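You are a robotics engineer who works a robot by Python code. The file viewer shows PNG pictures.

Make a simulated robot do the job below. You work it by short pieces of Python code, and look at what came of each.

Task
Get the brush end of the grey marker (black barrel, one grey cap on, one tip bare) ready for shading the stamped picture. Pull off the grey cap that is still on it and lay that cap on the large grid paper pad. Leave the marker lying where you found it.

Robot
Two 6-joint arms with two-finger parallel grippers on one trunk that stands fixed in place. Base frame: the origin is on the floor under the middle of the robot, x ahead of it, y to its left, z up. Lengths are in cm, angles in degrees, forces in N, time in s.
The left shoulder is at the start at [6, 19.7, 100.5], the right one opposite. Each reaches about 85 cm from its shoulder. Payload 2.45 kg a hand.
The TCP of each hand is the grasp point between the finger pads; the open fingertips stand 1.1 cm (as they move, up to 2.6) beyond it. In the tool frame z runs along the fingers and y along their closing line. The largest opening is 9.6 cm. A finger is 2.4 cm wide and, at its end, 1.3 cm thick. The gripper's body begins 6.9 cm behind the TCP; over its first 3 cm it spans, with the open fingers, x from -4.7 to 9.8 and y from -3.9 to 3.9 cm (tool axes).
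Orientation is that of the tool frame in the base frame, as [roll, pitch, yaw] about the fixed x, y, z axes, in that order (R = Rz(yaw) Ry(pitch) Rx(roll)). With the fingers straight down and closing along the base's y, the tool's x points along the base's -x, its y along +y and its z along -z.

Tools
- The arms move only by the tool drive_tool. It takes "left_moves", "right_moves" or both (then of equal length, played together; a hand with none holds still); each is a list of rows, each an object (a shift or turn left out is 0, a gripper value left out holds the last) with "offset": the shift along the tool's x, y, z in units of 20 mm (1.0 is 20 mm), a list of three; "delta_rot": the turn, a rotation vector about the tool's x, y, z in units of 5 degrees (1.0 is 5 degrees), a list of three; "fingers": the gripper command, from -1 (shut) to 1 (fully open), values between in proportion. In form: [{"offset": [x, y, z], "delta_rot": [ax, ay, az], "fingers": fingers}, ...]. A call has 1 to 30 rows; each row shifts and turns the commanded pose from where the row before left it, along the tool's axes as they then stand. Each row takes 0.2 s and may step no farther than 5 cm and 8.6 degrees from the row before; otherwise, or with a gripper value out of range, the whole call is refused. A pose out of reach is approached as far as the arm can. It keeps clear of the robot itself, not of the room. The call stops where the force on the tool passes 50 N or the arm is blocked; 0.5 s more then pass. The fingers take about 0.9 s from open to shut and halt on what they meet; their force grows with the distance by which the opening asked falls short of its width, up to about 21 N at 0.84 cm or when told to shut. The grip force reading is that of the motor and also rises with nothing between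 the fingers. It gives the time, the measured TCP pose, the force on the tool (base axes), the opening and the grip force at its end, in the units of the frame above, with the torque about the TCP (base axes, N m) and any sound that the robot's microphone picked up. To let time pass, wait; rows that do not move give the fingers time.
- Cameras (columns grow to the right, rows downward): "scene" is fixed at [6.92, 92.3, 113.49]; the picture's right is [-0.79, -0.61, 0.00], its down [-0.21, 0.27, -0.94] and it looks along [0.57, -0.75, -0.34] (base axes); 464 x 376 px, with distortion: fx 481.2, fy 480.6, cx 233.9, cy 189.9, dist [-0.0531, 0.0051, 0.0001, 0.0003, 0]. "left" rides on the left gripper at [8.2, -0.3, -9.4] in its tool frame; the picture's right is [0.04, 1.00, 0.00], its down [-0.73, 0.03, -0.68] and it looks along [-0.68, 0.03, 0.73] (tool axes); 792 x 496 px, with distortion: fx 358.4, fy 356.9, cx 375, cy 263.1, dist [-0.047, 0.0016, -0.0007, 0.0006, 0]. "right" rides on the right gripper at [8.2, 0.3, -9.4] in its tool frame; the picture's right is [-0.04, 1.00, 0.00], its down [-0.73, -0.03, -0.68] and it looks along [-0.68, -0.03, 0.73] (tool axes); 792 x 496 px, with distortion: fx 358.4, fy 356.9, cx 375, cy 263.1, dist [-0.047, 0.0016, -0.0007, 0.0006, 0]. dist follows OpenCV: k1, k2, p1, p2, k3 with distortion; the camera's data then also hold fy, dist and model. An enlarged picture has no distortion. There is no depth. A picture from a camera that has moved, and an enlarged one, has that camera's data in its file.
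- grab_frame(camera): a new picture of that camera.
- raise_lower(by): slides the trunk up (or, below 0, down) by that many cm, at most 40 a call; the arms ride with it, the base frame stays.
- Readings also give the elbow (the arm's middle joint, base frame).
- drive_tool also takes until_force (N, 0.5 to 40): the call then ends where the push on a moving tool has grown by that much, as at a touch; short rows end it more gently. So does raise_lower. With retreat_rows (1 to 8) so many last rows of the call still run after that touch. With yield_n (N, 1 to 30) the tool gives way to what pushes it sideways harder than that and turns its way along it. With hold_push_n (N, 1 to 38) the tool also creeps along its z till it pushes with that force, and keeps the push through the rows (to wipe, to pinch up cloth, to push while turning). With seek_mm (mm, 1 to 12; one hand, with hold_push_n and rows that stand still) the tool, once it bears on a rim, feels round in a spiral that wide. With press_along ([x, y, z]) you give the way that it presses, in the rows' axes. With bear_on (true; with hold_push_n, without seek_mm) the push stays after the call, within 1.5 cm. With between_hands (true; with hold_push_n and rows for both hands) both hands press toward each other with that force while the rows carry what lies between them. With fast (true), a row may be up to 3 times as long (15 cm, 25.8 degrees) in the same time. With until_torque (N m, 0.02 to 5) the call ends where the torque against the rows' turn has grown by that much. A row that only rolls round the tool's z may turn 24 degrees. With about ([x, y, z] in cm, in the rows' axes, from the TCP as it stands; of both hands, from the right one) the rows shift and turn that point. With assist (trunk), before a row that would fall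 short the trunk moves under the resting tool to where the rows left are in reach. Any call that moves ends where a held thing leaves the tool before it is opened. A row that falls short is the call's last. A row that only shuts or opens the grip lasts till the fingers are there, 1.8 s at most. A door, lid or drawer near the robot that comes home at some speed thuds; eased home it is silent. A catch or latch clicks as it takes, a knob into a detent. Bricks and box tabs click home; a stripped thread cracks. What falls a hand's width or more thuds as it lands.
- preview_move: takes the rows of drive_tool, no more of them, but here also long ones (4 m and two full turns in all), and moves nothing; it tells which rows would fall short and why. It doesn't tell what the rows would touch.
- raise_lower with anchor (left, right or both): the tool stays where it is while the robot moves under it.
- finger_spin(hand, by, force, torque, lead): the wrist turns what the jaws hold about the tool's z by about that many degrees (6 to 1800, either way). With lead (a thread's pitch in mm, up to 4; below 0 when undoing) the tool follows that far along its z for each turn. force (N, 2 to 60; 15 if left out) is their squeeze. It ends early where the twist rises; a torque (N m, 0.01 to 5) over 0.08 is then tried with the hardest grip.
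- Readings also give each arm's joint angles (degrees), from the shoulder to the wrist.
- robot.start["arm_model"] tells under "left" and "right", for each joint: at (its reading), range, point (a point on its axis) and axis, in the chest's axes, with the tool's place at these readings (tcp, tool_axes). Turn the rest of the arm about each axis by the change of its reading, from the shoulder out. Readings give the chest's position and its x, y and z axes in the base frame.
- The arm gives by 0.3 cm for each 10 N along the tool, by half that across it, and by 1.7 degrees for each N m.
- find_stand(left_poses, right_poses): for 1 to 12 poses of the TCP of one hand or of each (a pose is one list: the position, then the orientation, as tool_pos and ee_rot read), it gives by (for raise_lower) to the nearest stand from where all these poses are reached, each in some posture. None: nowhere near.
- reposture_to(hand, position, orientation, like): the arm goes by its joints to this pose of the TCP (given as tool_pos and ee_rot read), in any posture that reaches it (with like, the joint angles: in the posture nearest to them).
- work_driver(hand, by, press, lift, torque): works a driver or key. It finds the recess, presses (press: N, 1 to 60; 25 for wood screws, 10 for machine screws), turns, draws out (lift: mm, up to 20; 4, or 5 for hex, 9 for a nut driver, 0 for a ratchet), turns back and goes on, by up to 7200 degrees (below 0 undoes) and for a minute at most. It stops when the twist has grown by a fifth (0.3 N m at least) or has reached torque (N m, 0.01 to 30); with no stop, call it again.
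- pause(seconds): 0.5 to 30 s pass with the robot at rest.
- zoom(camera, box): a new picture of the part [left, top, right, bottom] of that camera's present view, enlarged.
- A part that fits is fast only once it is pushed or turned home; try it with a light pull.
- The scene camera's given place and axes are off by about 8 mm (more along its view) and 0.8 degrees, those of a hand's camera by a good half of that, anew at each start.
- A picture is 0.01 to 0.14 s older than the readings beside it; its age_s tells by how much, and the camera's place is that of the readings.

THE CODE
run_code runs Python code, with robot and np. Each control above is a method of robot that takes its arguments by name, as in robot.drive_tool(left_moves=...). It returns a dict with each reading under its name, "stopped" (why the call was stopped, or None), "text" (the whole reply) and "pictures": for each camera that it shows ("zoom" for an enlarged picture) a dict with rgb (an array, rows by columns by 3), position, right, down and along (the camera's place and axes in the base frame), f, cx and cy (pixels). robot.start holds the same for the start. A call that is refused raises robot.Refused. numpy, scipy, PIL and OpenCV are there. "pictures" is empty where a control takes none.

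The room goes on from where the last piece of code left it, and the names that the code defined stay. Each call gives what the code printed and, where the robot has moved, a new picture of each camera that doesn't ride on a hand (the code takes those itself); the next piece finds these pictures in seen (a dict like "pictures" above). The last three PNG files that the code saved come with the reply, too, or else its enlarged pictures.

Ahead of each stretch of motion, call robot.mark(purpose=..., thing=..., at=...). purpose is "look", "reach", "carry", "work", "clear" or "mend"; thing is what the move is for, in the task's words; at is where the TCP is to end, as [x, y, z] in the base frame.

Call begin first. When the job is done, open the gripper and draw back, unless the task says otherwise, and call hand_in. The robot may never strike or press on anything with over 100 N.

Request:
begin()

```text
The code runs in /workdir/runs/start0.
clock: 0.0
left_tool_pos: [41.68, 37.99, 102.25]
left_ee_rot: [179.9, 0.2, 179.9]
left_ft_force: [1.1, 0.3, 0.3]
left_wrist_torque: [0.01, -0.02, 0.04]
left_finger_gap: 9.6
left_gripper_force: 0.1
left_joint angles: [13.9, 8.1, 0.0, 96.8, -20.7, 71.1, -7.9]
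left_elbow: [14.1, 32.82, 130.56]
right_tool_pos: [43.73, 3.14, 99.16]
right_ee_rot: [-179.9, 0.0, -179.9]
right_ft_force: [1.0, 0.3, -0.6]
right_wrist_torque: [0.01, 0.01, 0.02]
right_finger_gap: 9.56
right_gripper_force: 0.1
right_joint angles: [-37.1, 34.8, 0.0, 90.6, -17.1, 68.0, 45.5]
right_elbow: [23.56, -15.88, 128.68]
trunk travel left (down, up): [-48.0, 11.0]
chest position: [0.06, -0.11, 100.39]
chest axes: [[1.0, 0.0004, -0.0005], [-0.0004, 1.0, 0.0], [0.0005, 0.0, 1.0]]
at 0 s; pictures: scene
```

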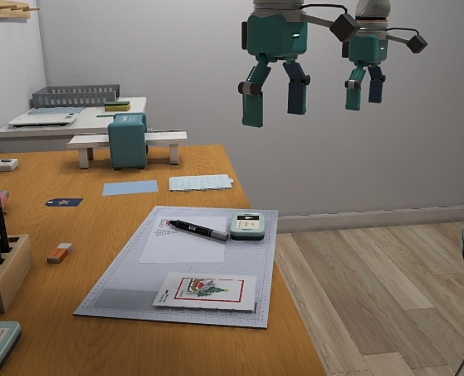

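```python
from PIL import Image
import json
print(robot.start.keys())
print(robot.start['arm_model'])
def save(p,name): Image.fromarray(p['rgb']).save(name)
L=robot.grab_frame(camera='left')['pictures']['left']
R=robot.grab_frame(camera='right')['pictures']['right']
Z=robot.zoom(camera='scene',box=[140,185,280,280])['pictures']['zoom']
for p in (L,R,Z): print({k:v for k,v in p.items() if k!='rgb'}, p['rgb'].shape)
save(L,'L.png');save(R,'R.png');save(Z,'Z.png')
```

```text
dict_keys(['stopped', 'text', 'clock', 'left_tool_pos', 'left_ee_rot', 'left_ft_force', 'left_wrist_torque', 'left_finger_gap', 'left_gripper_force', 'left_joint angles', 'left_elbow', 'right_tool_pos', 'right_ee_rot', 'right_ft_force', 'right_wrist_torque', 'right_finger_gap', 'right_gripper_force', 'right_joint angles', 'right_elbow', 'trunk travel left (down, up)', 'chest position', 'chest axes', 'pictures', 'arm_model'])
{'left': {'at': [13.92, 8.1, 0.0, 96.77, -20.69, 71.12, -7.86], 'range': [[-129.0, 129.0], [-84.0, 118.0], [0.0, 0.0], [2.0, 147.0], [-164.0, 164.0], [-115.0, 115.0], [-172.0, 172.0]], 'point': [[5.95, 14.29, -14.7], [5.95, 19.72, 0.15], [7.32, 23.45, 9.38], [13.92, 32.77, 30.14], [23.37, 35.34, 30.37], [41.56, 37.87, 24.15], [41.59, 37.89, 17.15]], 'axis': [[-0.0005, 0.3429, 0.9394], [-0.2405, 0.9118, -0.3329], [0.0, 0.0, 0.0], [-0.2405, 0.9118, -0.3329], [-0.9383, -0.1304, 0.3205], [-0.1371, 0.9906, 0.0019], [-0.003, -0.0023, 1.0]], 'slides': [False, False, False, False, False, False, False], 'tcp': [41.63, 37.92, 1.99], 'tool_axes': [[-1.0, -0.0004, -0.003], [-0.0004, 1.0, 0.0023], [0.003, 0.0023, -1.0]]}, 'right': {'at': [-37.14, 34.79, 0.0, 90.57, -17.14, 67.98, 45.46], 'range': [[-129.0, 129.0], [-84.0, 118.0], [0.0, 0.0], [2.0, 147.0], [-164.0, 164.0], [-115.0, 115.0], [-172.0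, 172.0]], 'point': [[5.95, -14.3, -14.7], [5.95, -19.72, 0.15], [10.51, -19.3, 9.09], [23.48, -15.97, 28.65], [31.05, -9.76, 28.37], [43.66, 3.06, 21.11], [43.67, 3.06, 14.11]], 'axis': [[0.0005, 0.3429, -0.9394], [-0.604, 0.7488, 0.273], [0.0, 0.0, 0.0], [-0.604, 0.7488, 0.273], [0.6503, 0.661, -0.3744], [-0.713, 0.7012, -0.0003], [0.0005, 0.0002, -1.0]], 'slides': [False, False, False, False, False, False, False], 'tcp': [43.68, 3.06, -1.05], 'tool_axes': [[-1.0, -0.0003, -0.0005], [-0.0003, 1.0, 0.0002], [0.0005, 0.0002, -1.0]]}}
{'position': array([ 33.51,  37.51, 111.55]), 'right': array([-0.0413,  0.9992,  0.003 ]), 'down': array([0.7328, 0.0282, 0.6799]), 'along': array([ 0.6792,  0.0302, -0.7333]), 'f': 358.4, 'cx': 375.0, 'cy': 263.1, 'fy': 356.9, 'dist': array([-0.047 ,  0.0016, -0.0007,  0.0006,  0.    ]), 'model': 'radial', 'age_s': 0.09} (496, 792, 3)
{'position': array([ 35.48,   3.51, 108.27]), 'right': array([ 3.970e-02,  9.992e-01, -9.000e-04]), 'down': array([ 0.7335, -0.0286,  0.679 ]), 'along': array([ 0.6785, -0.0276, -0.7341]), 'f': 358.4, 'cx': 375.0, 'cy': 263.1, 'fy': 356.9, 'dist': array([-0.047 ,  0.0016, -0.0007,  0.0006,  0.    ]), 'model': 'radial', 'age_s': 0.076} (496, 792, 3)
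{'position': array([  6.92,  92.3 , 113.49]), 'right': array([-0.7937, -0.6083,  0.    ]), 'down': array([-0.2075,  0.2707, -0.94  ]), 'along': array([ 0.5718, -0.7461, -0.3411]), 'f': 1589.5, 'cx': 311.2, 'cy': 48.5, 'age_s': 0.079} (380, 464, 3)
at 0 s; pictures: L.png, R.png, Z.png
```

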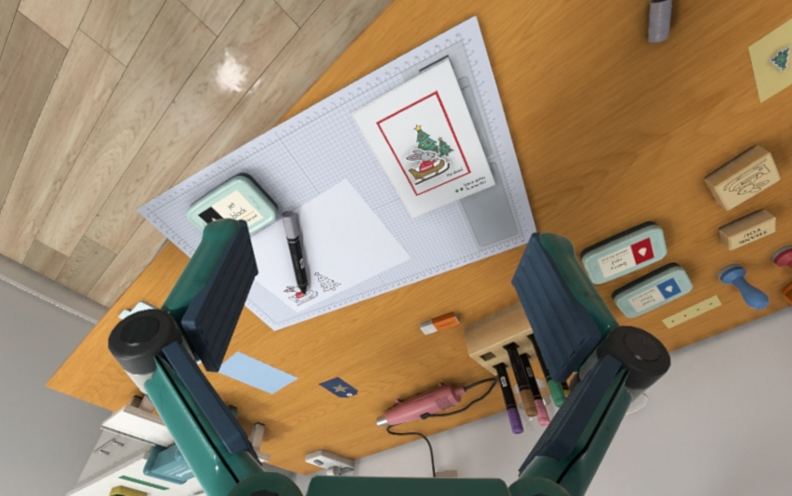

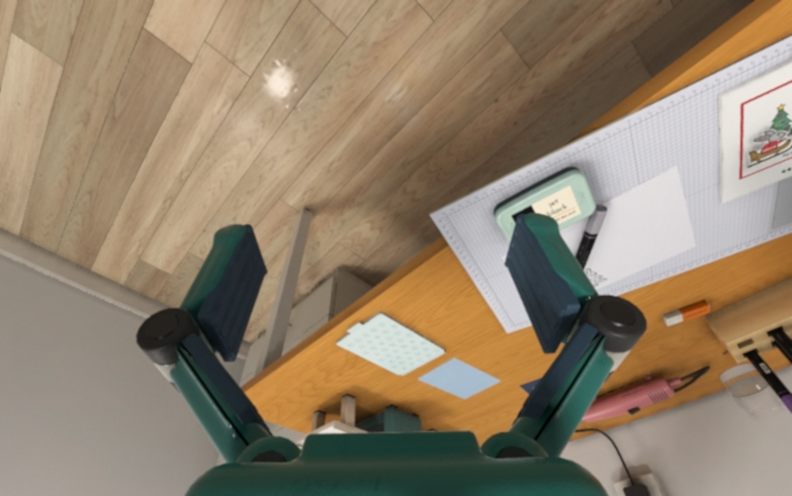

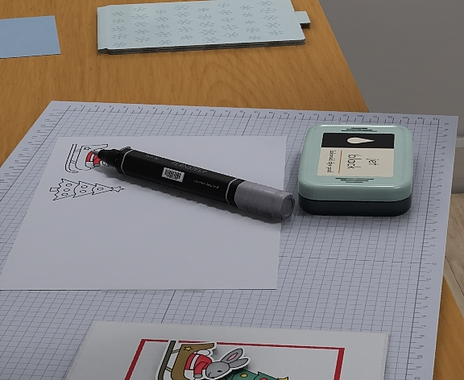

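```python
ZL=robot.zoom(camera='left',box=[225,195,365,315])['pictures']['zoom']
ZR=robot.zoom(camera='right',box=[490,160,650,300])['pictures']['zoom']
ZS=robot.zoom(camera='scene',box=[160,200,245,255])['pictures']['zoom']
for p in (ZL,ZR,ZS): print({k:v for k,v in p.items() if k!='rgb'}, p['rgb'].shape)
def save2(p,name,s=2): 
    im=Image.fromarray(p['rgb']); im.resize((im.width*s,im.height*s),Image.LANCZOS).save(name)
save2(ZL,'L.png');save2(ZR,'R.png');save2(ZS,'Z.png')
```

```text
{'position': array([ 33.51,  37.51, 111.55]), 'right': array([-0.0413,  0.9992,  0.003 ]), 'down': array([0.7328, 0.0282, 0.6799]), 'along': array([ 0.6792,  0.0302, -0.7333]), 'f': 1467.0, 'cx': 726.8, 'cy': 282.4, 'age_s': 0.09} (498, 792, 3)
{'position': array([ 35.48,   3.51, 108.27]), 'right': array([ 3.970e-02,  9.992e-01, -9.000e-04]), 'down': array([ 0.7335, -0.0286,  0.679 ]), 'along': array([ 0.6785, -0.0276, -0.7341]), 'f': 1231.7, 'cx': -290.2, 'cy': 366.6, 'age_s': 0.076} (498, 792, 3)
{'position': array([  6.92,  92.3 , 113.49]), 'right': array([-0.7937, -0.6083,  0.    ]), 'down': array([-0.2075,  0.2707, -0.94  ]), 'along': array([ 0.5718, -0.7461, -0.3411]), 'f': 2620.7, 'cx': 403.2, 'cy': -15.5, 'age_s': 0.079} (380, 464, 3)
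at 0 s; pictures: L.png, R.png, Z.png
```

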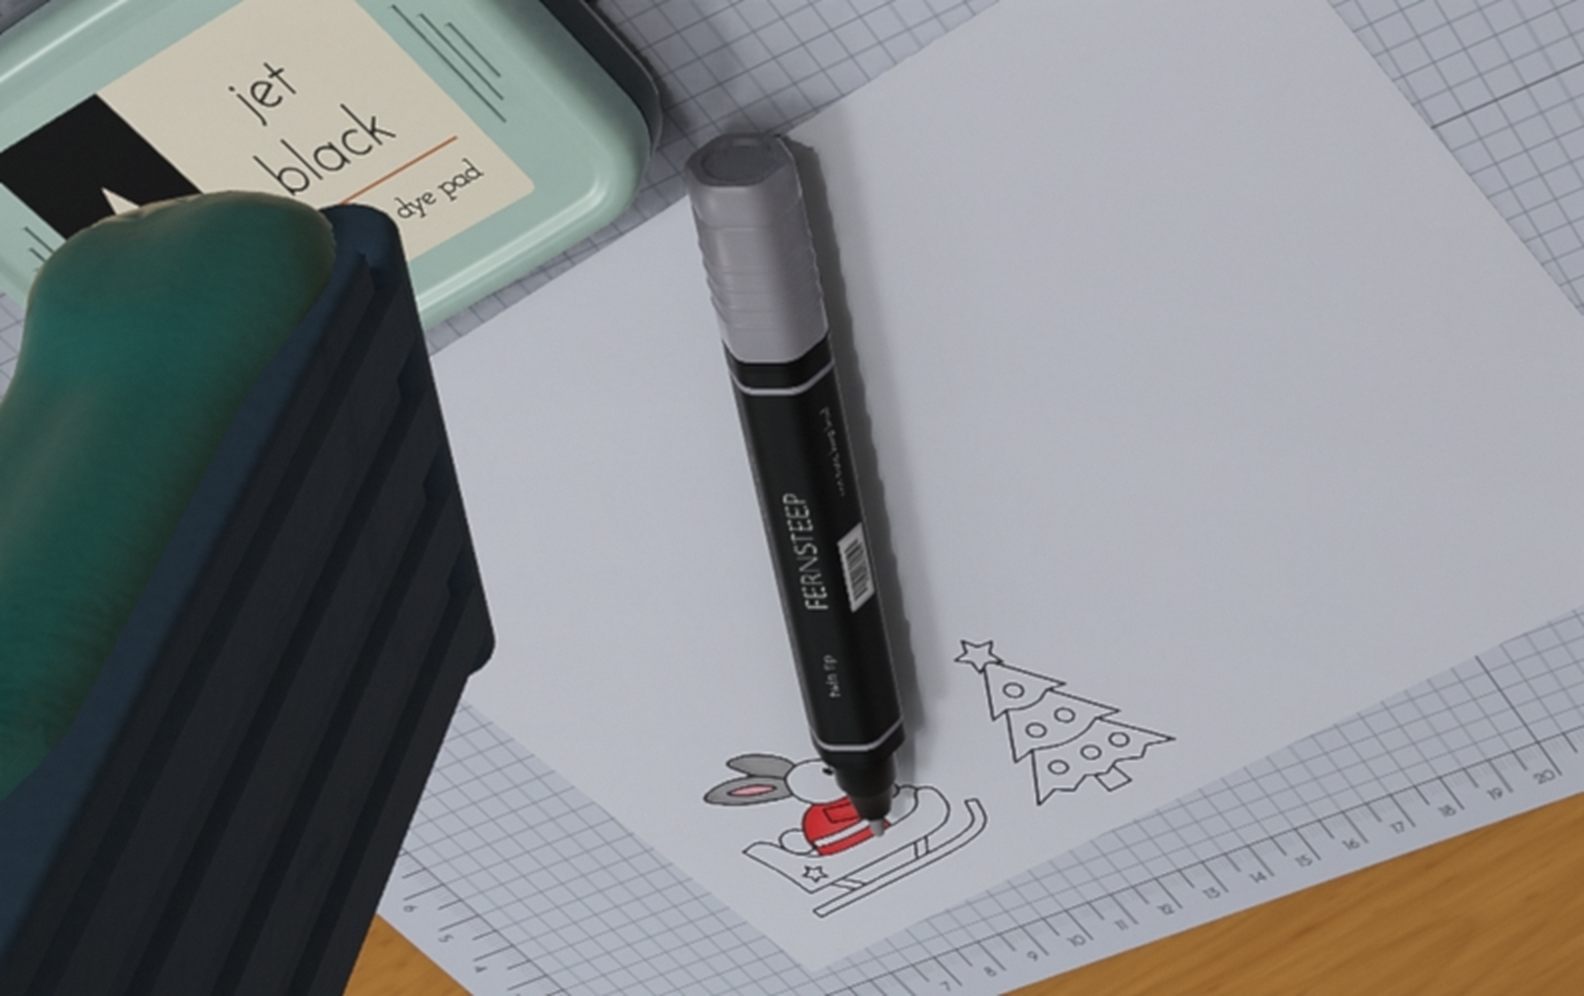

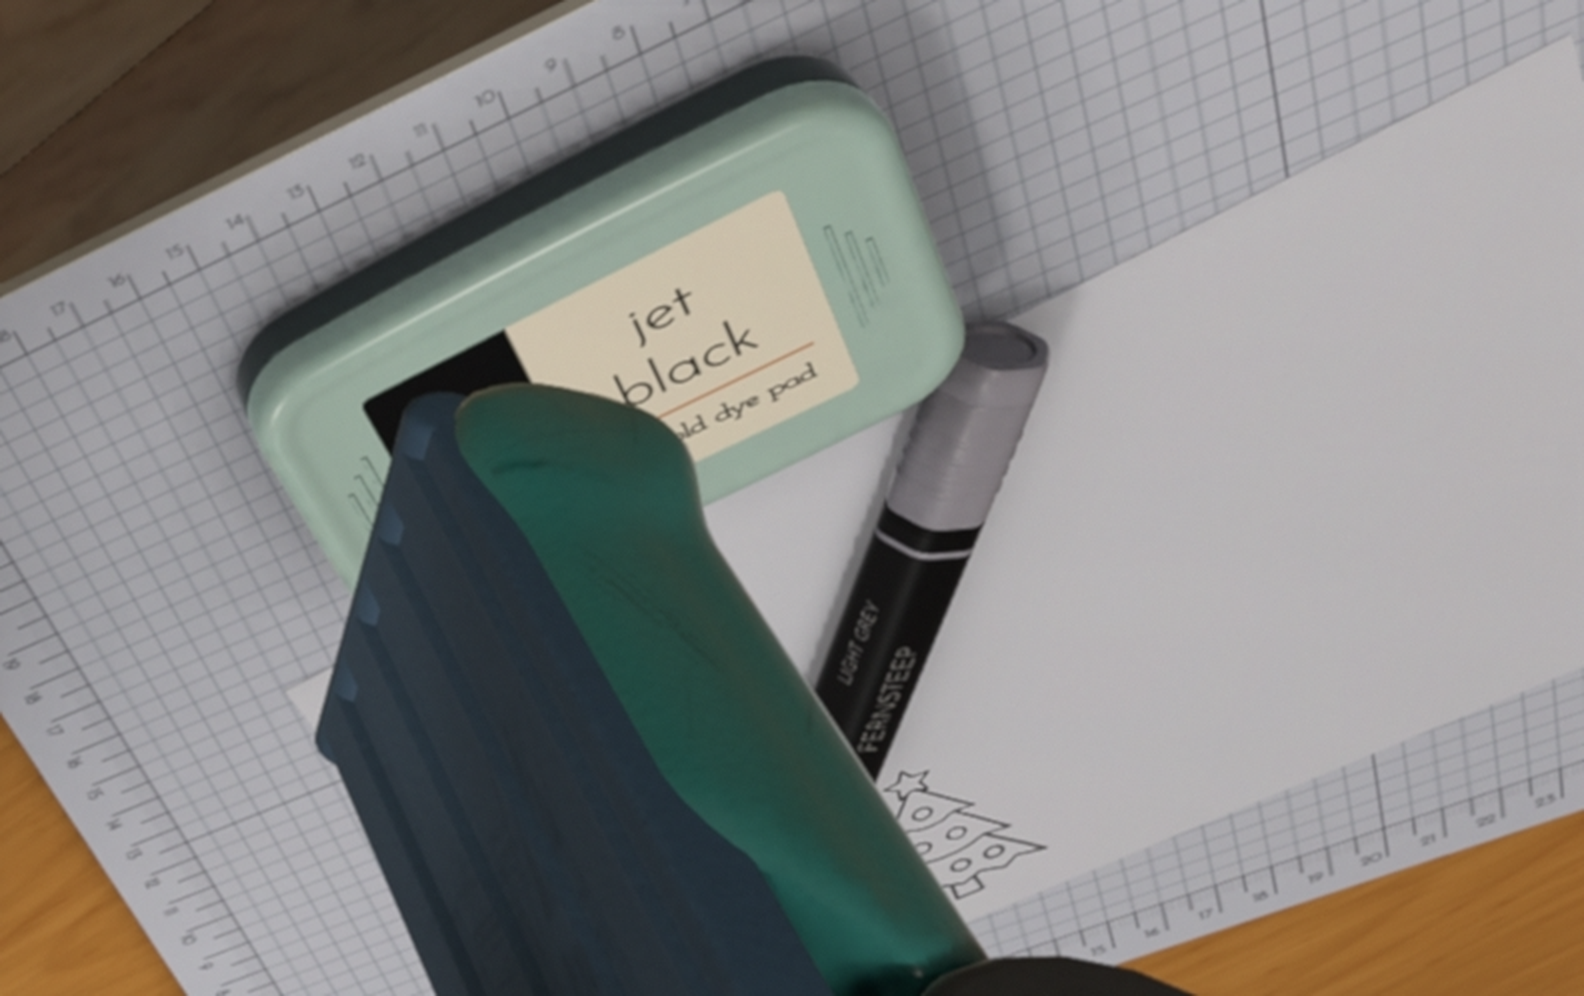

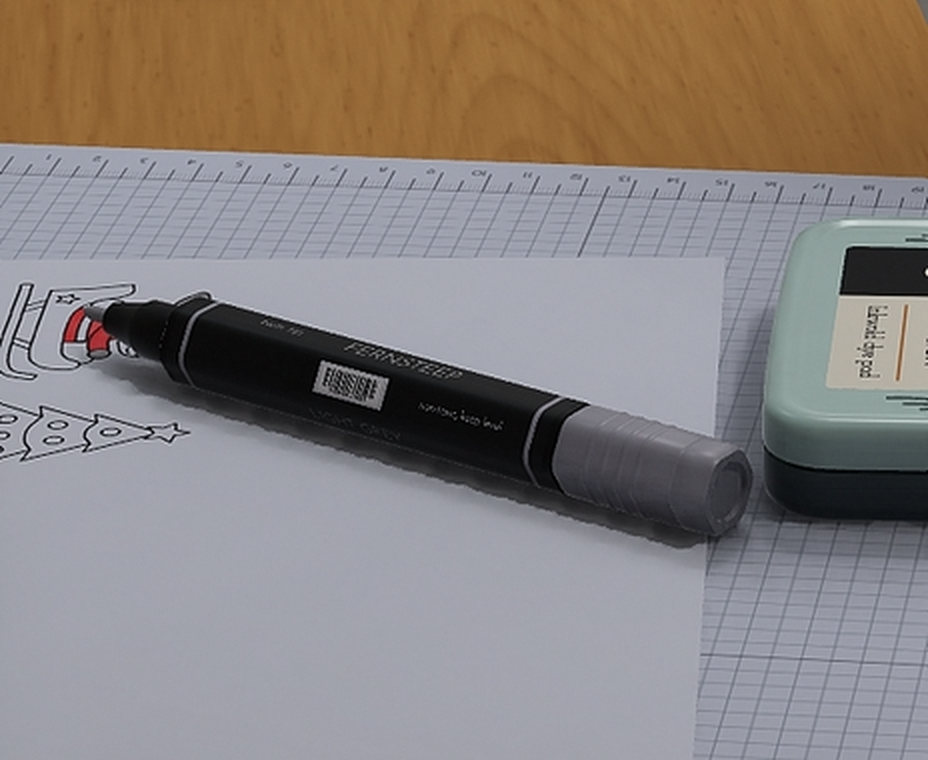

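```python
import cv2
def ray(p,u,v):
    fx=p['f']; fy=p.get('fy',fx)
    if 'dist' in p:
        K=np.array([[fx,0,p['cx']],[0,fy,p['cy']],[0,0,1.]])
        x,y=cv2.undistortPoints(np.array([[[u,v]]],float),K,np.array(p['dist'],float))[0,0]
    else: x=(u-p['cx'])/fx; y=(v-p['cy'])/fy
    d=np.array(p['along'])+x*np.array(p['right'])+y*np.array(p['down'])
    return np.array(p['position'],float), d/np.linalg.norm(d)
def ray2(p,u,v,s=2): return ray(p,(u+.5)/s-.5,(v+.5)/s-.5)
def tri(rays):
    A=np.zeros((3,3));b=np.zeros(3)
    for o,d in rays:
        M=np.eye(3)-np.outer(d,d);A+=M;b+=M@o
    x=np.linalg.solve(A,b)
    return x.round(2),[round(float(np.linalg.norm(np.cross(x-o,d))),2) for o,d in rays]
def onz(r,z):
    o,d=r; return (o+d*(z-o[2])/d[2]).round(2)
def proj(p,X):
    d=np.array(X,float)-p['position']; x=d@p['right']/(d@p['along']); y=d@p['down']/(d@p['along'])
    if 'dist' in p:
        k1,k2,p1,p2,k3=p['dist']; r2=x*x+y*y; c=1+k1*r2+k2*r2*r2
        x,y=x*c+2*p1*x*y+p2*(r2+2*x*x), y*c+p1*(r2+2*y*y)+2*p2*x*y
    return np.array([p['cx']+p['f']*x,p['cy']+p.get('fy',p['f'])*y])
print('star',tri([ray2(ZL,977,655),ray2(ZR,909,783),ray2(ZS,169,433)]),tri([ray2(ZL,977,655),ray2(ZR,909,783)]))
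print('tree corner',tri([ray2(ZL,1175,739),ray2(ZR,1046,847)]))
print('cap end',tri([ray2(ZL,738,160),ray2(ZR,998,345),ray2(ZS,729,488)]),tri([ray2(ZL,738,160),ray2(ZR,998,345)]))
print('tip',tri([ray2(ZL,879,835),ray2(ZS,84,312)]))
print('P',tri([ray2(ZL,794,500),ray2(ZR,906,653),ray2(ZS,455,375)]))
print('F',tri([ray2(ZL,817,605),ray2(ZR,868,747),ray2(ZS,352,348)]))
print('label corner',tri([ray2(ZL,534,190),ray2(ZR,859,384),ray2(ZS,826,388)]))
```

```text
star (array([69.55, 30.7 , 73.88]), [0.98, 0.21, 1.08]) (array([69.71, 30.74, 74.48]), [0.44, 0.44])
tree corner (array([71.71, 34.16, 74.43]), [0.48, 0.48])
cap end (array([58.81, 27.9 , 74.62]), [0.76, 0.24, 0.93]) (array([59.04, 27.97, 75.08]), [0.3, 0.3])
tip (array([74.18, 28.31, 74.06]), [1.02, 1.02])
P (array([64.77, 28.24, 75.4 ]), [0.88, 0.23, 1.03])
F (array([67.07, 28.4 , 75.39]), [0.91, 0.22, 1.04])
label corner (array([58.74, 25.18, 75.63]), [0.77, 0.29, 0.96])
at 0 s; pictures: none, as the robot has not moved
```

```python
for nm,(u,v) in dict(c1=(139,209),c2=(475,16),c3=(537,241),c4=(274,331),sheet1=(348,179),sheet2=(411,259),card1=(353,113),card2=(416,217),ink1=(245,173),ink2=(280,212)).items():
    print(nm,onz(ray(L,u,v),74.2))
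A=robot.zoom(camera='left',box=[120,100,420,340])['pictures']['zoom']
B=robot.zoom(camera='right',box=[420,90,792,345])['pictures']['zoom']
C=robot.zoom(camera='scene',box=[125,195,285,315])['pictures']['zoom']
save2(A,'L.png');save2(B,'R.png');save2(C,'Z.png',3)
```

```text
c1 [59.89  8.73 74.2 ]
c2 [38.03 46.61 74.2 ]
c3 [63.16 60.86 74.2 ]
c4 [84.92 22.19 74.2 ]
sheet1 [54.78 35.34 74.2 ]
sheet2 [67.12 44.08 74.2 ]
card1 [47.08 35.91 74.2 ]
card2 [59.89 43.92 74.2 ]
ink1 [54.4 23.4 74.2]
ink2 [59.77 26.74 74.2 ]
at 0 s; pictures: L.png, R.png, Z.png
```

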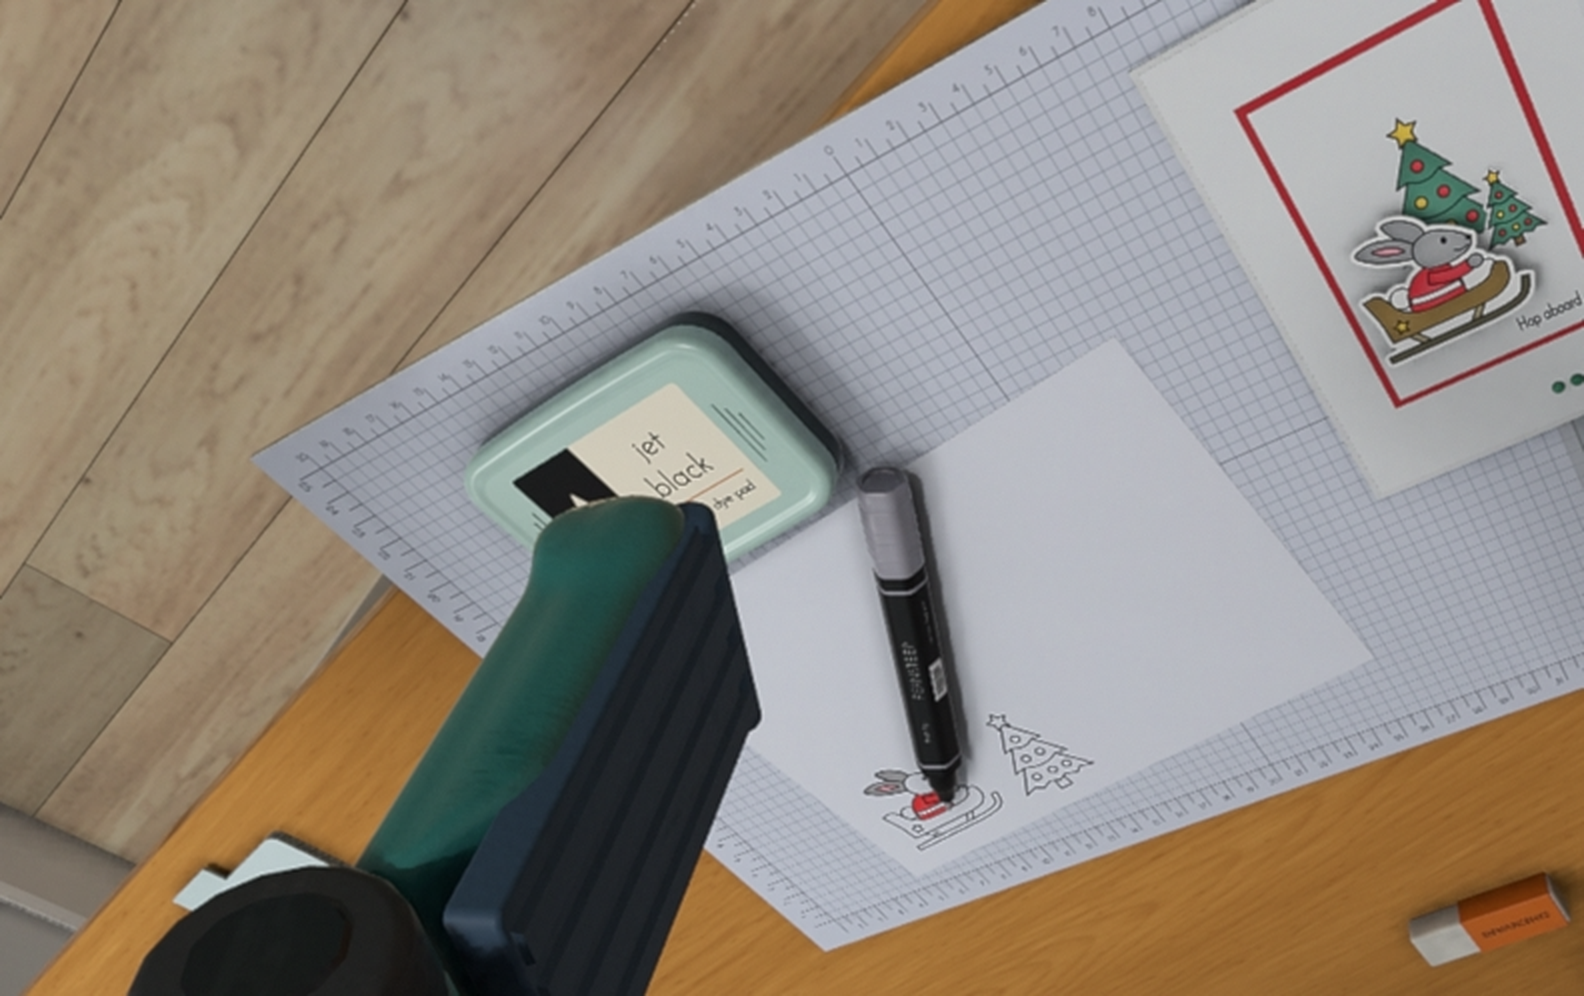

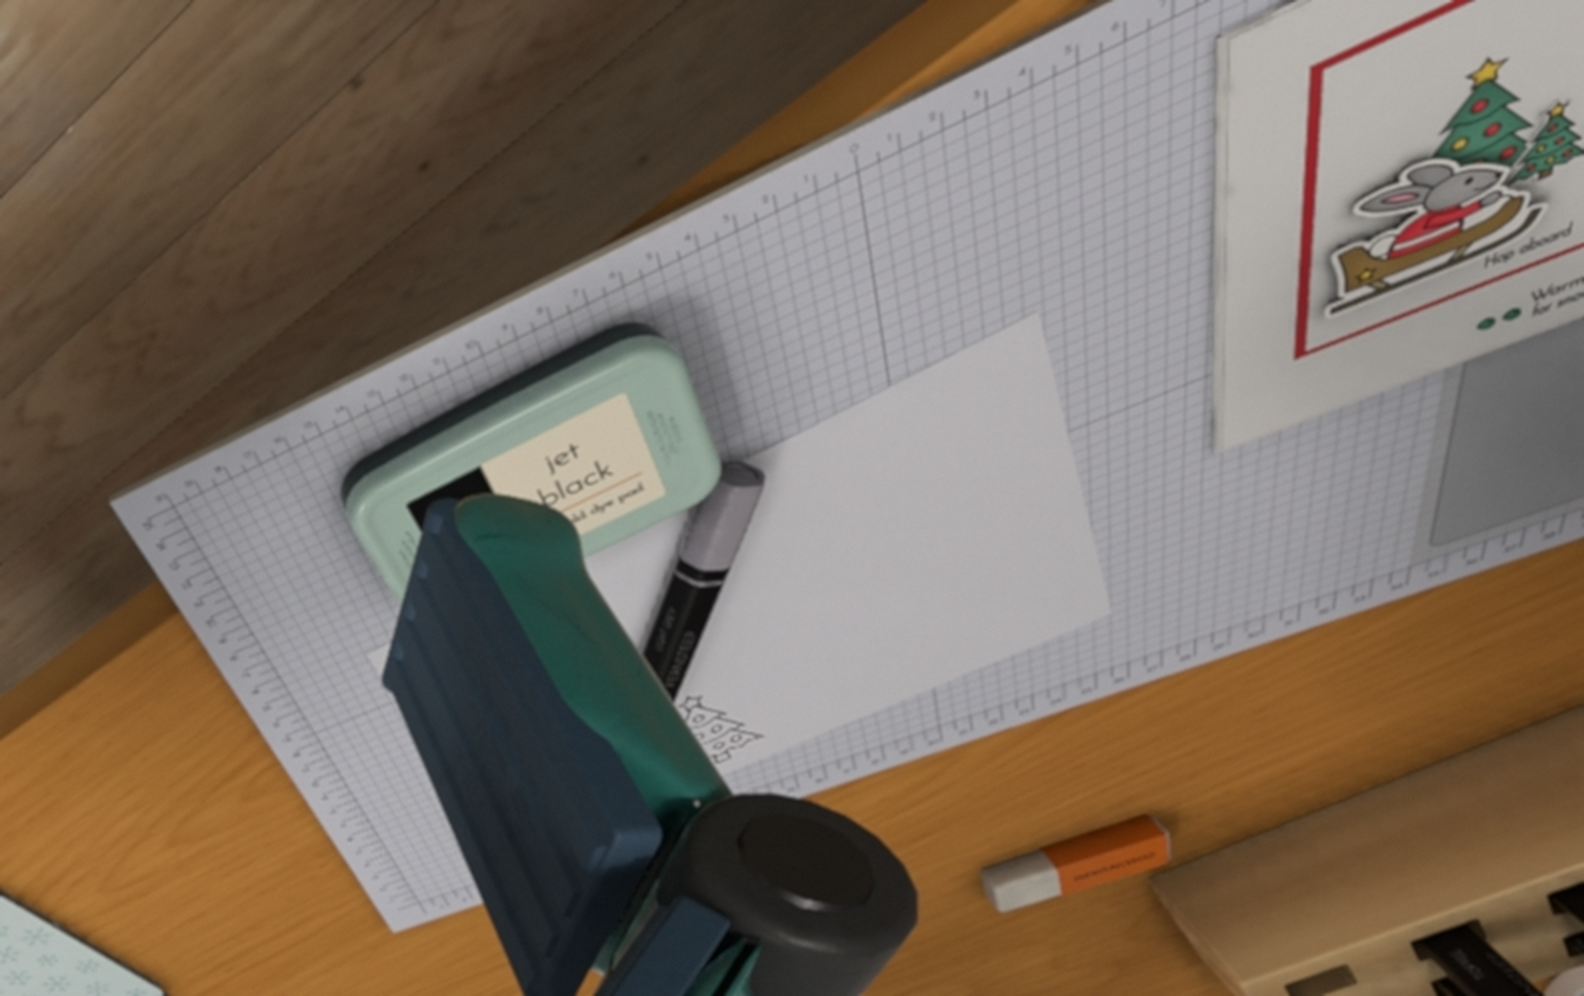

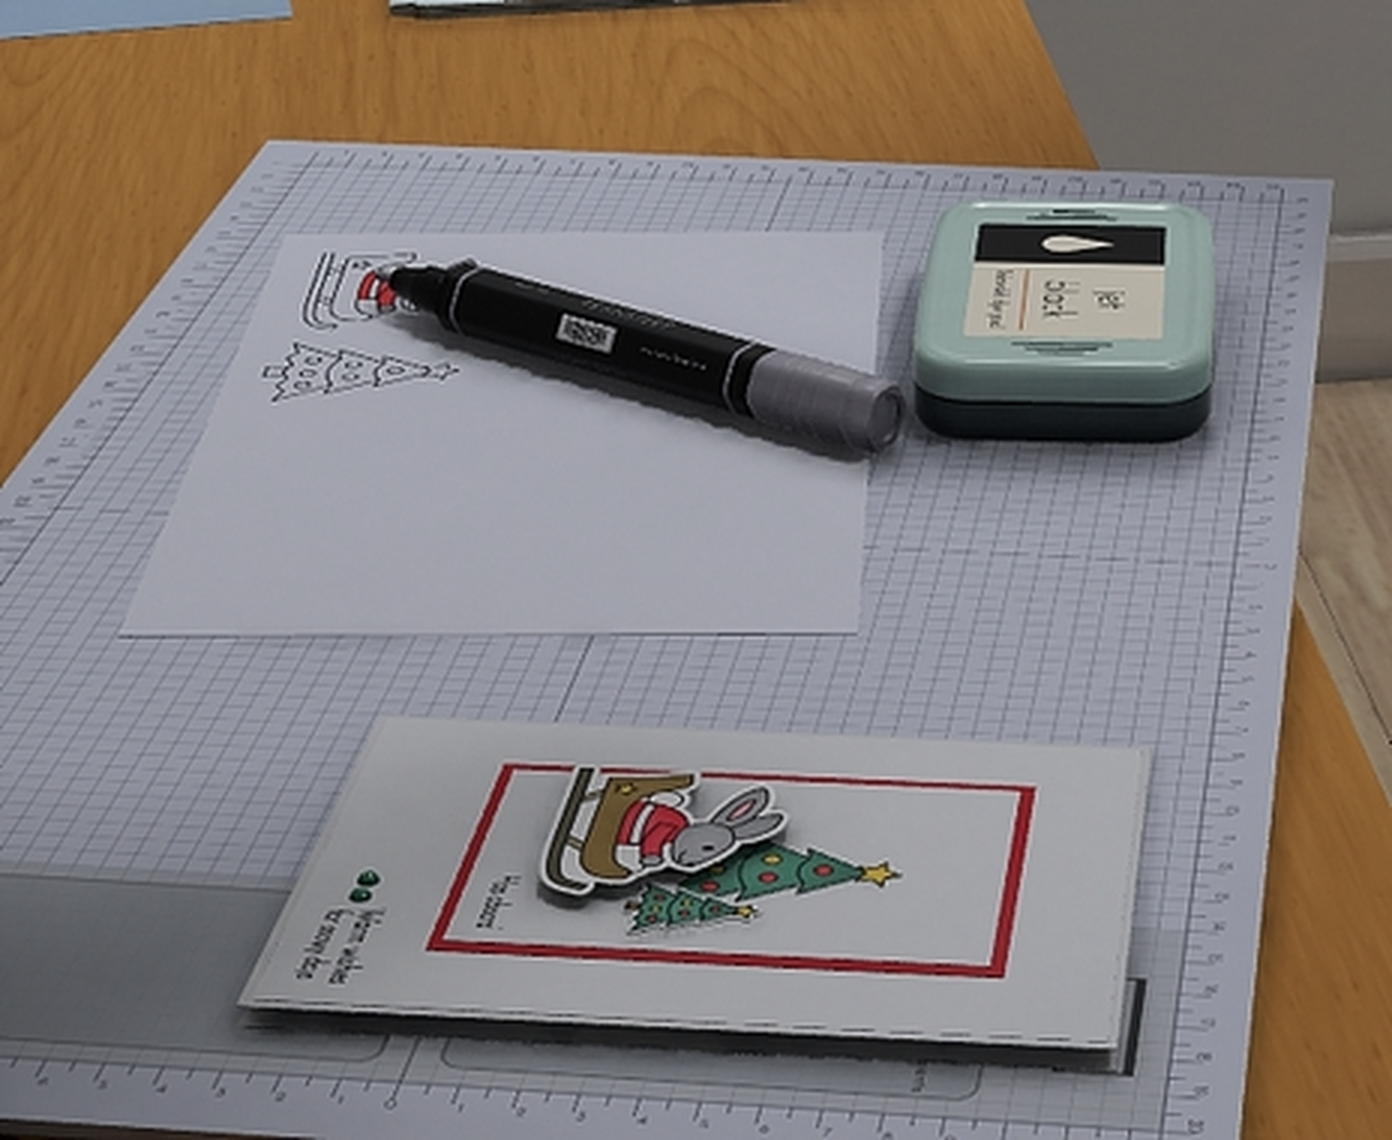

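```python
from scipy.spatial.transform import Rotation as Rot, Slerp
from scipy.optimize import least_squares
obs=[] # (name, cam, pic, u, v)
def add(cam,p,s,**pts):
    for n,(u,v) in pts.items(): obs.append((n,cam,p,(u+.5)/s-.5,(v+.5)/s-.5))
add('left',A,2,c1=(251,459),c4=(826,951),s1=(1116,338),s2=(1375,658),star=(998,720),tree=(1094,763),m1=(1008,399),m2=(1223,464),red1=(1235,111),red2=(1396,408),ystar=(1402,132))
add('right',B,2,c1=(111,501),c4=(393,932),s1=(1039,313),s2=(1111,611),star=(694,703),tree=(763,736),m1=(888,385),m2=(1071,430),red1=(1311,66),red2=(1296,359),ystar=(1488,73),s4=(368,654))
add('scene',C,3,c1=(1333,180),c4=(268,141),s1=(857,632),s2=(119,635),star=(444,371),tree=(273,402),m2=(591,634),red1=(1036,787),red2=(502,764),ystar=(879,874),s4=(882,233))
add('left',ZL,2,capend=(738,160),tip=(879,835),P=(794,500),F=(817,605),lab=(534,190))
add('right',ZR,2,capend=(998,345),P=(906,653),F=(868,747),lab=(859,384))
add('scene',ZS,2,capend=(729,488),tip=(84,312),P=(455,375),F=(352,348),lab=(826,388))
add('left',L,1,c2=(475,16))
S0=robot.start['pictures']['scene']
add('scene',S0,1,c2=(267,327),c3=(73.5,313.5))
flat=['c1','c2','c3','c4','s1','s2','s4','star','tree','m1','m2']
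cams=['left','right','scene']
def corr(p,c):
    M=np.array([p['right'],p['down'],p['along']]).T
    M2=M@Rot.from_rotvec(np.radians(c[3:])).as_matrix()
    q=dict(p);q['position']=np.array(p['position'])+M@c[:3];q['right'],q['down'],q['along']=M2.T
    return q
def bundle(extra=None):
    names=sorted({o[0] for o in obs})
    X0=[onz(ray(*[o for o in obs if o[0]==n][0][2:]),75) for n in names]
    def unpack(x): return {c:x[6*i:6*i+6] for i,c in enumerate(cams)},x[18],dict(zip(names,x[19:].reshape(-1,3)))
    def f(x):
        cc,z,P=unpack(x);r=[]
        for n,c,p,u,v in obs: r+=list((proj(corr(p,cc[c]),P[n])-[u,v])/0.8)
        for n in flat: r.append((P[n][2]-z)/0.03)
        for c in cams:
            s=[.5,.5,.8,.5,.5,.5] if c=='scene' else [.3,.3,.4,.3,.3,.3]
            r+=list(cc[c]/s)
        if extra: r+=extra(cc,z,P)
        return np.array(r)
    s=least_squares(f,np.r_[np.zeros(18),75,np.ravel(X0)])
    cov=np.linalg.inv(s.jac.T@s.jac)
    print('cost',s.cost,'sd z',cov[18,18]**.5)
    return unpack(s.x)
cc,zt,P=bundle()
print({k:v.round(2) for k,v in cc.items()},zt)
for n in P: print(n,P[n].round(2))
for a,b in [('c1','c2'),('c1','c4'),('c2','c3'),('c3','c4'),('s1','s2'),('s1','s4'),('capend','tip')]: print(a,b,np.linalg.norm(P[a]-P[b]))
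AM=robot.start['arm_model']
def fk(h,q,chest=np.array([0.06,-0.11,100.39]),pts=False):
    m=AM[h];Rm=np.eye(3);t=np.zeros(3);pp=[]
    for i in range(7):
        ax=np.array(m['axis'][i]);p=np.array(m['point'][i]);pp.append(Rm@p+t+chest)
        if not ax.any(): continue
        r=Rot.from_rotvec(ax/np.linalg.norm(ax)*np.radians(q[i]-m['at'][i])).as_matrix()
        t=t+Rm@(p-r@p);Rm=Rm@r
    out=(Rm@m['tcp']+t+chest, Rm@np.array(m['tool_axes']).T)
    return out+(np.array(pp),) if pts else out
def ik(h,pos,Rm,q0,chest=np.array([0.06,-0.11,100.39])):
    idx=[0,1,3,4,5,6];rg=np.array(AM[h]['range'])[idx]
    def f(x):
        q=np.zeros(7);q[idx]=x;p,r=fk(h,q,chest)
        return np.r_[p-pos,20*Rot.from_matrix(r@Rm.T).as_rotvec()]
    s=least_squares(f,np.clip(np.array(q0)[idx],rg[:,0]+.1,rg[:,1]-.1),bounds=(rg[:,0],rg[:,1]))
    q=np.zeros(7);q[idx]=s.x
    return q.round(1),round(float(np.linalg.norm(s.fun)),2)
D=np.diag([-1.,1,-1])
def ori(yaw,tilt,roll=0,pitch=0):
    # marker along +x turned by yaw; tool tilted so fingers point forward; roll about the marker (+ : hand comes from the right)
    return (Rot.from_euler('z',yaw,degrees=True)*Rot.from_euler('y',pitch,degrees=True)*Rot.from_euler('x',roll,degrees=True)*Rot.from_euler('y',-tilt,degrees=True)).as_matrix()@D
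qL=robot.start['left_joint angles'];qR=robot.start['right_joint angles']
for t in (0,5,8,10,15): print('L',t,ik('left',[67.5,28.3,77.5],ori(1,t),qL))
for t in (15,20,25,30): print('R',t,ik('right',[52.5,30.5,77.5],ori(45,t),qR))
```

```text
cost 17.43449476079442 sd z 0.3697526434355176
{'left': array([-0.09, -0.26,  0.32,  0.34,  0.17, -0.5 ]), 'right': array([-0.01,  0.1 , -0.54, -0.11,  0.14,  0.3 ]), 'scene': array([-0.6 , -0.08,  0.21,  0.79, -0.02,  0.44])} 74.71285197974622
F [66.88 28.64 76.23]
P [64.59 28.49 76.25]
c1 [59.38  8.99 74.71]
c2 [37.65 46.16 74.71]
c3 [61.35 60.12 74.71]
c4 [83.2  22.95 74.7 ]
capend [58.66 28.14 75.5 ]
lab [58.6  25.45 76.5 ]
m1 [56.17 31.97 74.7 ]
m2 [58.08 38.37 74.71]
red1 [47.36 38.16 74.88]
red2 [55.75 43.38 74.91]
s1 [53.97 35.15 74.72]
s2 [65.63 43.92 74.71]
s4 [66.39 18.51 74.72]
star [69.28 30.94 74.73]
tip [73.32 28.99 75.43]
tree [71.28 34.3  74.71]
ystar [47.62 42.46 75.08]
c1 c2 43.0633838399192
c1 c4 27.609964463833013
c2 c3 27.507439970189804
c3 c4 43.11875960441092
s1 s2 14.591867102291719
s1 s4 20.76612759113908
capend tip 14.68603481068133
L 0 (array([  7.8,  76.8,   0. ,  24.4, -20.4,  76.8,  -2.5]), 0.0)
L 5 (array([  8.1,  67.9,   0. ,  43.8, -21.8,  61.9,   1.3]), 0.0)
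L 8 (array([  8.3,  64.7,   0. ,  51. , -22.8,  55.1,   3. ]), 0.0)
L 10 (array([  8.4,  63. ,   0. ,  55.1, -23.6,  51. ,   4.1]), 0.0)
L 15 (array([  8.8,  59.3,   0. ,  63.8, -26.3,  41.2,   7.1]), 0.0)
R 15 (array([-45.3, 100.1,   0. ,  13.1, -15.3,  66.1,   4.5]), 0.27)
R 20 (array([-45.2,  89.3,   0. ,  37.8, -18.6,  48.3,   9.7]), 0.0)
R 25 (array([-45.1,  84.5,   0. ,  50. , -23. ,  36.5,  14.6]), 0.0)
R 30 (array([-45. ,  81.5,   0. ,  58.7, -30.1,  26.6,  21.8]), 0.0)
at 0 s; pictures: none, as the robot has not moved
```

```python
qLg=ik('left',[67.3,28.6,84],ori(3,6),qL)[0]
qRp=ik('right',[52,30,84],ori(45,23),qR)[0]
res=[]
for c in ([52,18,90],[54,20,90],[50,15,92],[48,18,92],[55,15,90]):
  for yaw in (0,10,20,30):
    for rl in (-30,-45,-60):
      for pitch in (0,10):
        c=np.array(c,float)
        ax=-ori(yaw,0,0,pitch)[:,0]
        RL=ori(yaw,6,rl,pitch);RR=ori(yaw,23,rl+90,pitch)
        pl=c+6.8*ax-1.9*RL[:,2];pr=c-1.9*RR[:,2]
        a,ea=ik('left',pl,RL,qLg);b,eb=ik('right',pr,RR,qR)
        if ea+eb<.05: res.append((2*np.linalg.norm(a-qLg)+np.linalg.norm(b-qR)+np.linalg.norm(b-qRp),list(c),yaw,rl,pitch,a,b))
res.sort(key=lambda r:r[0])
print(qLg,qRp,qR)
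for r in res[:25]: print(round(r[0]),np.array(r[1]),*r[2:])
F1=robot.zoom(camera='left',box=[170,200,290,380])['pictures']['zoom']
F2=robot.zoom(camera='left',box=[490,210,610,390])['pictures']['zoom']
F3=robot.zoom(camera='scene',box=[225,0,440,140])['pictures']['zoom']
save2(F1,'L.png');save2(F2,'R.png');save2(F3,'Z.png',3)
```

```text
[  6.2  61.1   0.   45.9 -21.4  66.    3.2] [-46.7  78.2   0.   49.7 -19.8  45.   12.1] [-37.1, 34.8, 0.0, 90.6, -17.1, 68.0, 45.5]
239 [54. 20. 90.] 0 -60 10 [ 19.9  57.    0.   55.3  37.3  83.8 -20.5] [-35.9  53.7   0.   80.8  -3.6  29.2  45. ]
243 [55. 15. 90.] 0 -60 10 [ 15.2  57.2   0.   58.6  39.   78.4 -19.2] [-30.9  49.3   0.   86.4  -0.8  27.9  37.7]
250 [54. 20. 90.] 10 -60 10 [ 22.   50.    0.   69.2  42.   72.2 -22.3] [-33.9  55.2   0.   76.7   5.4  34.8  26.9]
256 [52. 18. 90.] 0 -60 10 [ 18.8  52.1   0.   67.   38.3  77.8 -23.9] [-35.5  49.2   0.   89.4  -3.9  25.2  45. ]
261 [55. 15. 90.] 10 -60 10 [ 16.9  50.3   0.   72.4  44.3  66.7 -21.5] [-28.9  50.9   0.   82.1   7.5  34.1  20.3]
271 [52. 18. 90.] 10 -60 10 [ 20.9  46.1   0.   78.8  43.7  67.4 -25.7] [-33.4  50.5   0.   85.7   6.2  30.6  25.5]
275 [50. 15. 92.] 0 -60 10 [ 15.9  46.1   0.   77.5  40.1  72.8 -24.9] [-34.8  42.1   0.   97.3  -3.6  24.2  44. ]
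277 [54. 20. 90.] 20 -60 10 [ 23.7  44.    0.   81.3  48.3  61.5 -25. ] [-32.2  57.5   0.   71.1  10.6  42.3  13. ]
281 [54. 20. 90.] 0 -45 10 [ 14.7  53.3   0.   56.3  23.9  79.2 -14.2] [-31.   51.    0.   91.6  40.7  15.6   4.2]
282 [48. 18. 92.] 0 -60 10 [ 19.5  43.4   0.   80.5  38.8  74.4 -27.5] [-39.   43.5   0.   97.2  -6.7  23.3  51. ]
282 [54. 20. 90.] 10 -45 10 [ 16.4  47.2   0.   67.8  27.   68.4 -11.8] [-28.6  53.2   0.   85.6  38.9  26.5  -2.5]
287 [54. 20. 90.] 0 -60 0 [ 20.3  52.    0.   64.   40.6  77.2 -32.2] [-37.8  51.1   0.   90.3 -24.5  15.9  62.2]
287 [55. 15. 90.] 0 -60 0 [ 15.4  52.3   0.   67.   42.6  71.8 -31.1] [-32.6  46.7   0.   95.8 -18.8  13.7  51.9]
290 [54. 20. 90.] 10 -60 0 [ 22.1  45.7   0.   76.4  46.1  66.2 -34.4] [-35.1  51.5   0.   87.8   0.3  18.8  27.9]
291 [54. 20. 90.] 20 -45 10 [17.9 41.7  0.  78.2 30.7 58.1 -9.8] [-26.7  56.5   0.   77.6  35.7  38.1  -7.1]
291 [55. 15. 90.] 10 -45 10 [11.4 48.1  0.  69.7 28.  63.9 -8.8] [-23.2  49.7   0.   89.2  40.2  28.7  -8.5]
293 [55. 15. 90.] 0 -45 10 [  9.8  54.2   0.   57.9  24.9  75.  -11.1] [-25.5  47.2   0.   95.6  45.1  17.7  -5. ]
293 [55. 15. 90.] 20 -60 10 [ 18.3  44.4   0.   84.5  51.5  55.9 -25. ] [-27.4  53.3   0.   76.4  11.9  41.9   7.1]
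294 [50. 15. 92.] 10 -60 10 [ 17.9  40.5   0.   88.1  46.   63.1 -26.7] [-32.6  43.4   0.   93.8   6.8  29.7  24.1]
296 [48. 18. 92.] 10 -60 10 [ 21.8  38.2   0.   90.2  44.5  65.3 -29. ] [-36.7  44.5   0.   94.1   5.1  28.   29.6]
300 [55. 15. 90.] 20 -45 10 [12.5 42.6  0.  80.3 31.8 53.2 -6.9] [-21.5  53.    0.   81.1  35.8  40.2 -11.9]
301 [52. 18. 90.] 20 -60 10 [ 22.6  40.7   0.   89.7  50.9  57.6 -28.8] [-31.7  52.5   0.   80.7  11.8  37.9  10.9]
307 [54. 20. 90.] 30 -30 10 [12.3 37.7  0.  81.4 12.6 51.4 12.7] [-20.4  62.9   0.   70.2  50.7  53.4 -23.1]
308 [55. 15. 90.] 10 -60 0 [ 16.9  46.1   0.   79.4  48.8  60.7 -33.9] [-29.8  47.4   0.   92.8   6.6  18.1  16.9]
309 [54. 20. 90.] 30 -45 10 [18.9 36.7  0.  87.9 35.2 47.9 -8.4] [-25.4  60.9   0.   67.5  32.4  50.3 -10.8]
at 0 s; pictures: L.png, R.png, Z.png
```

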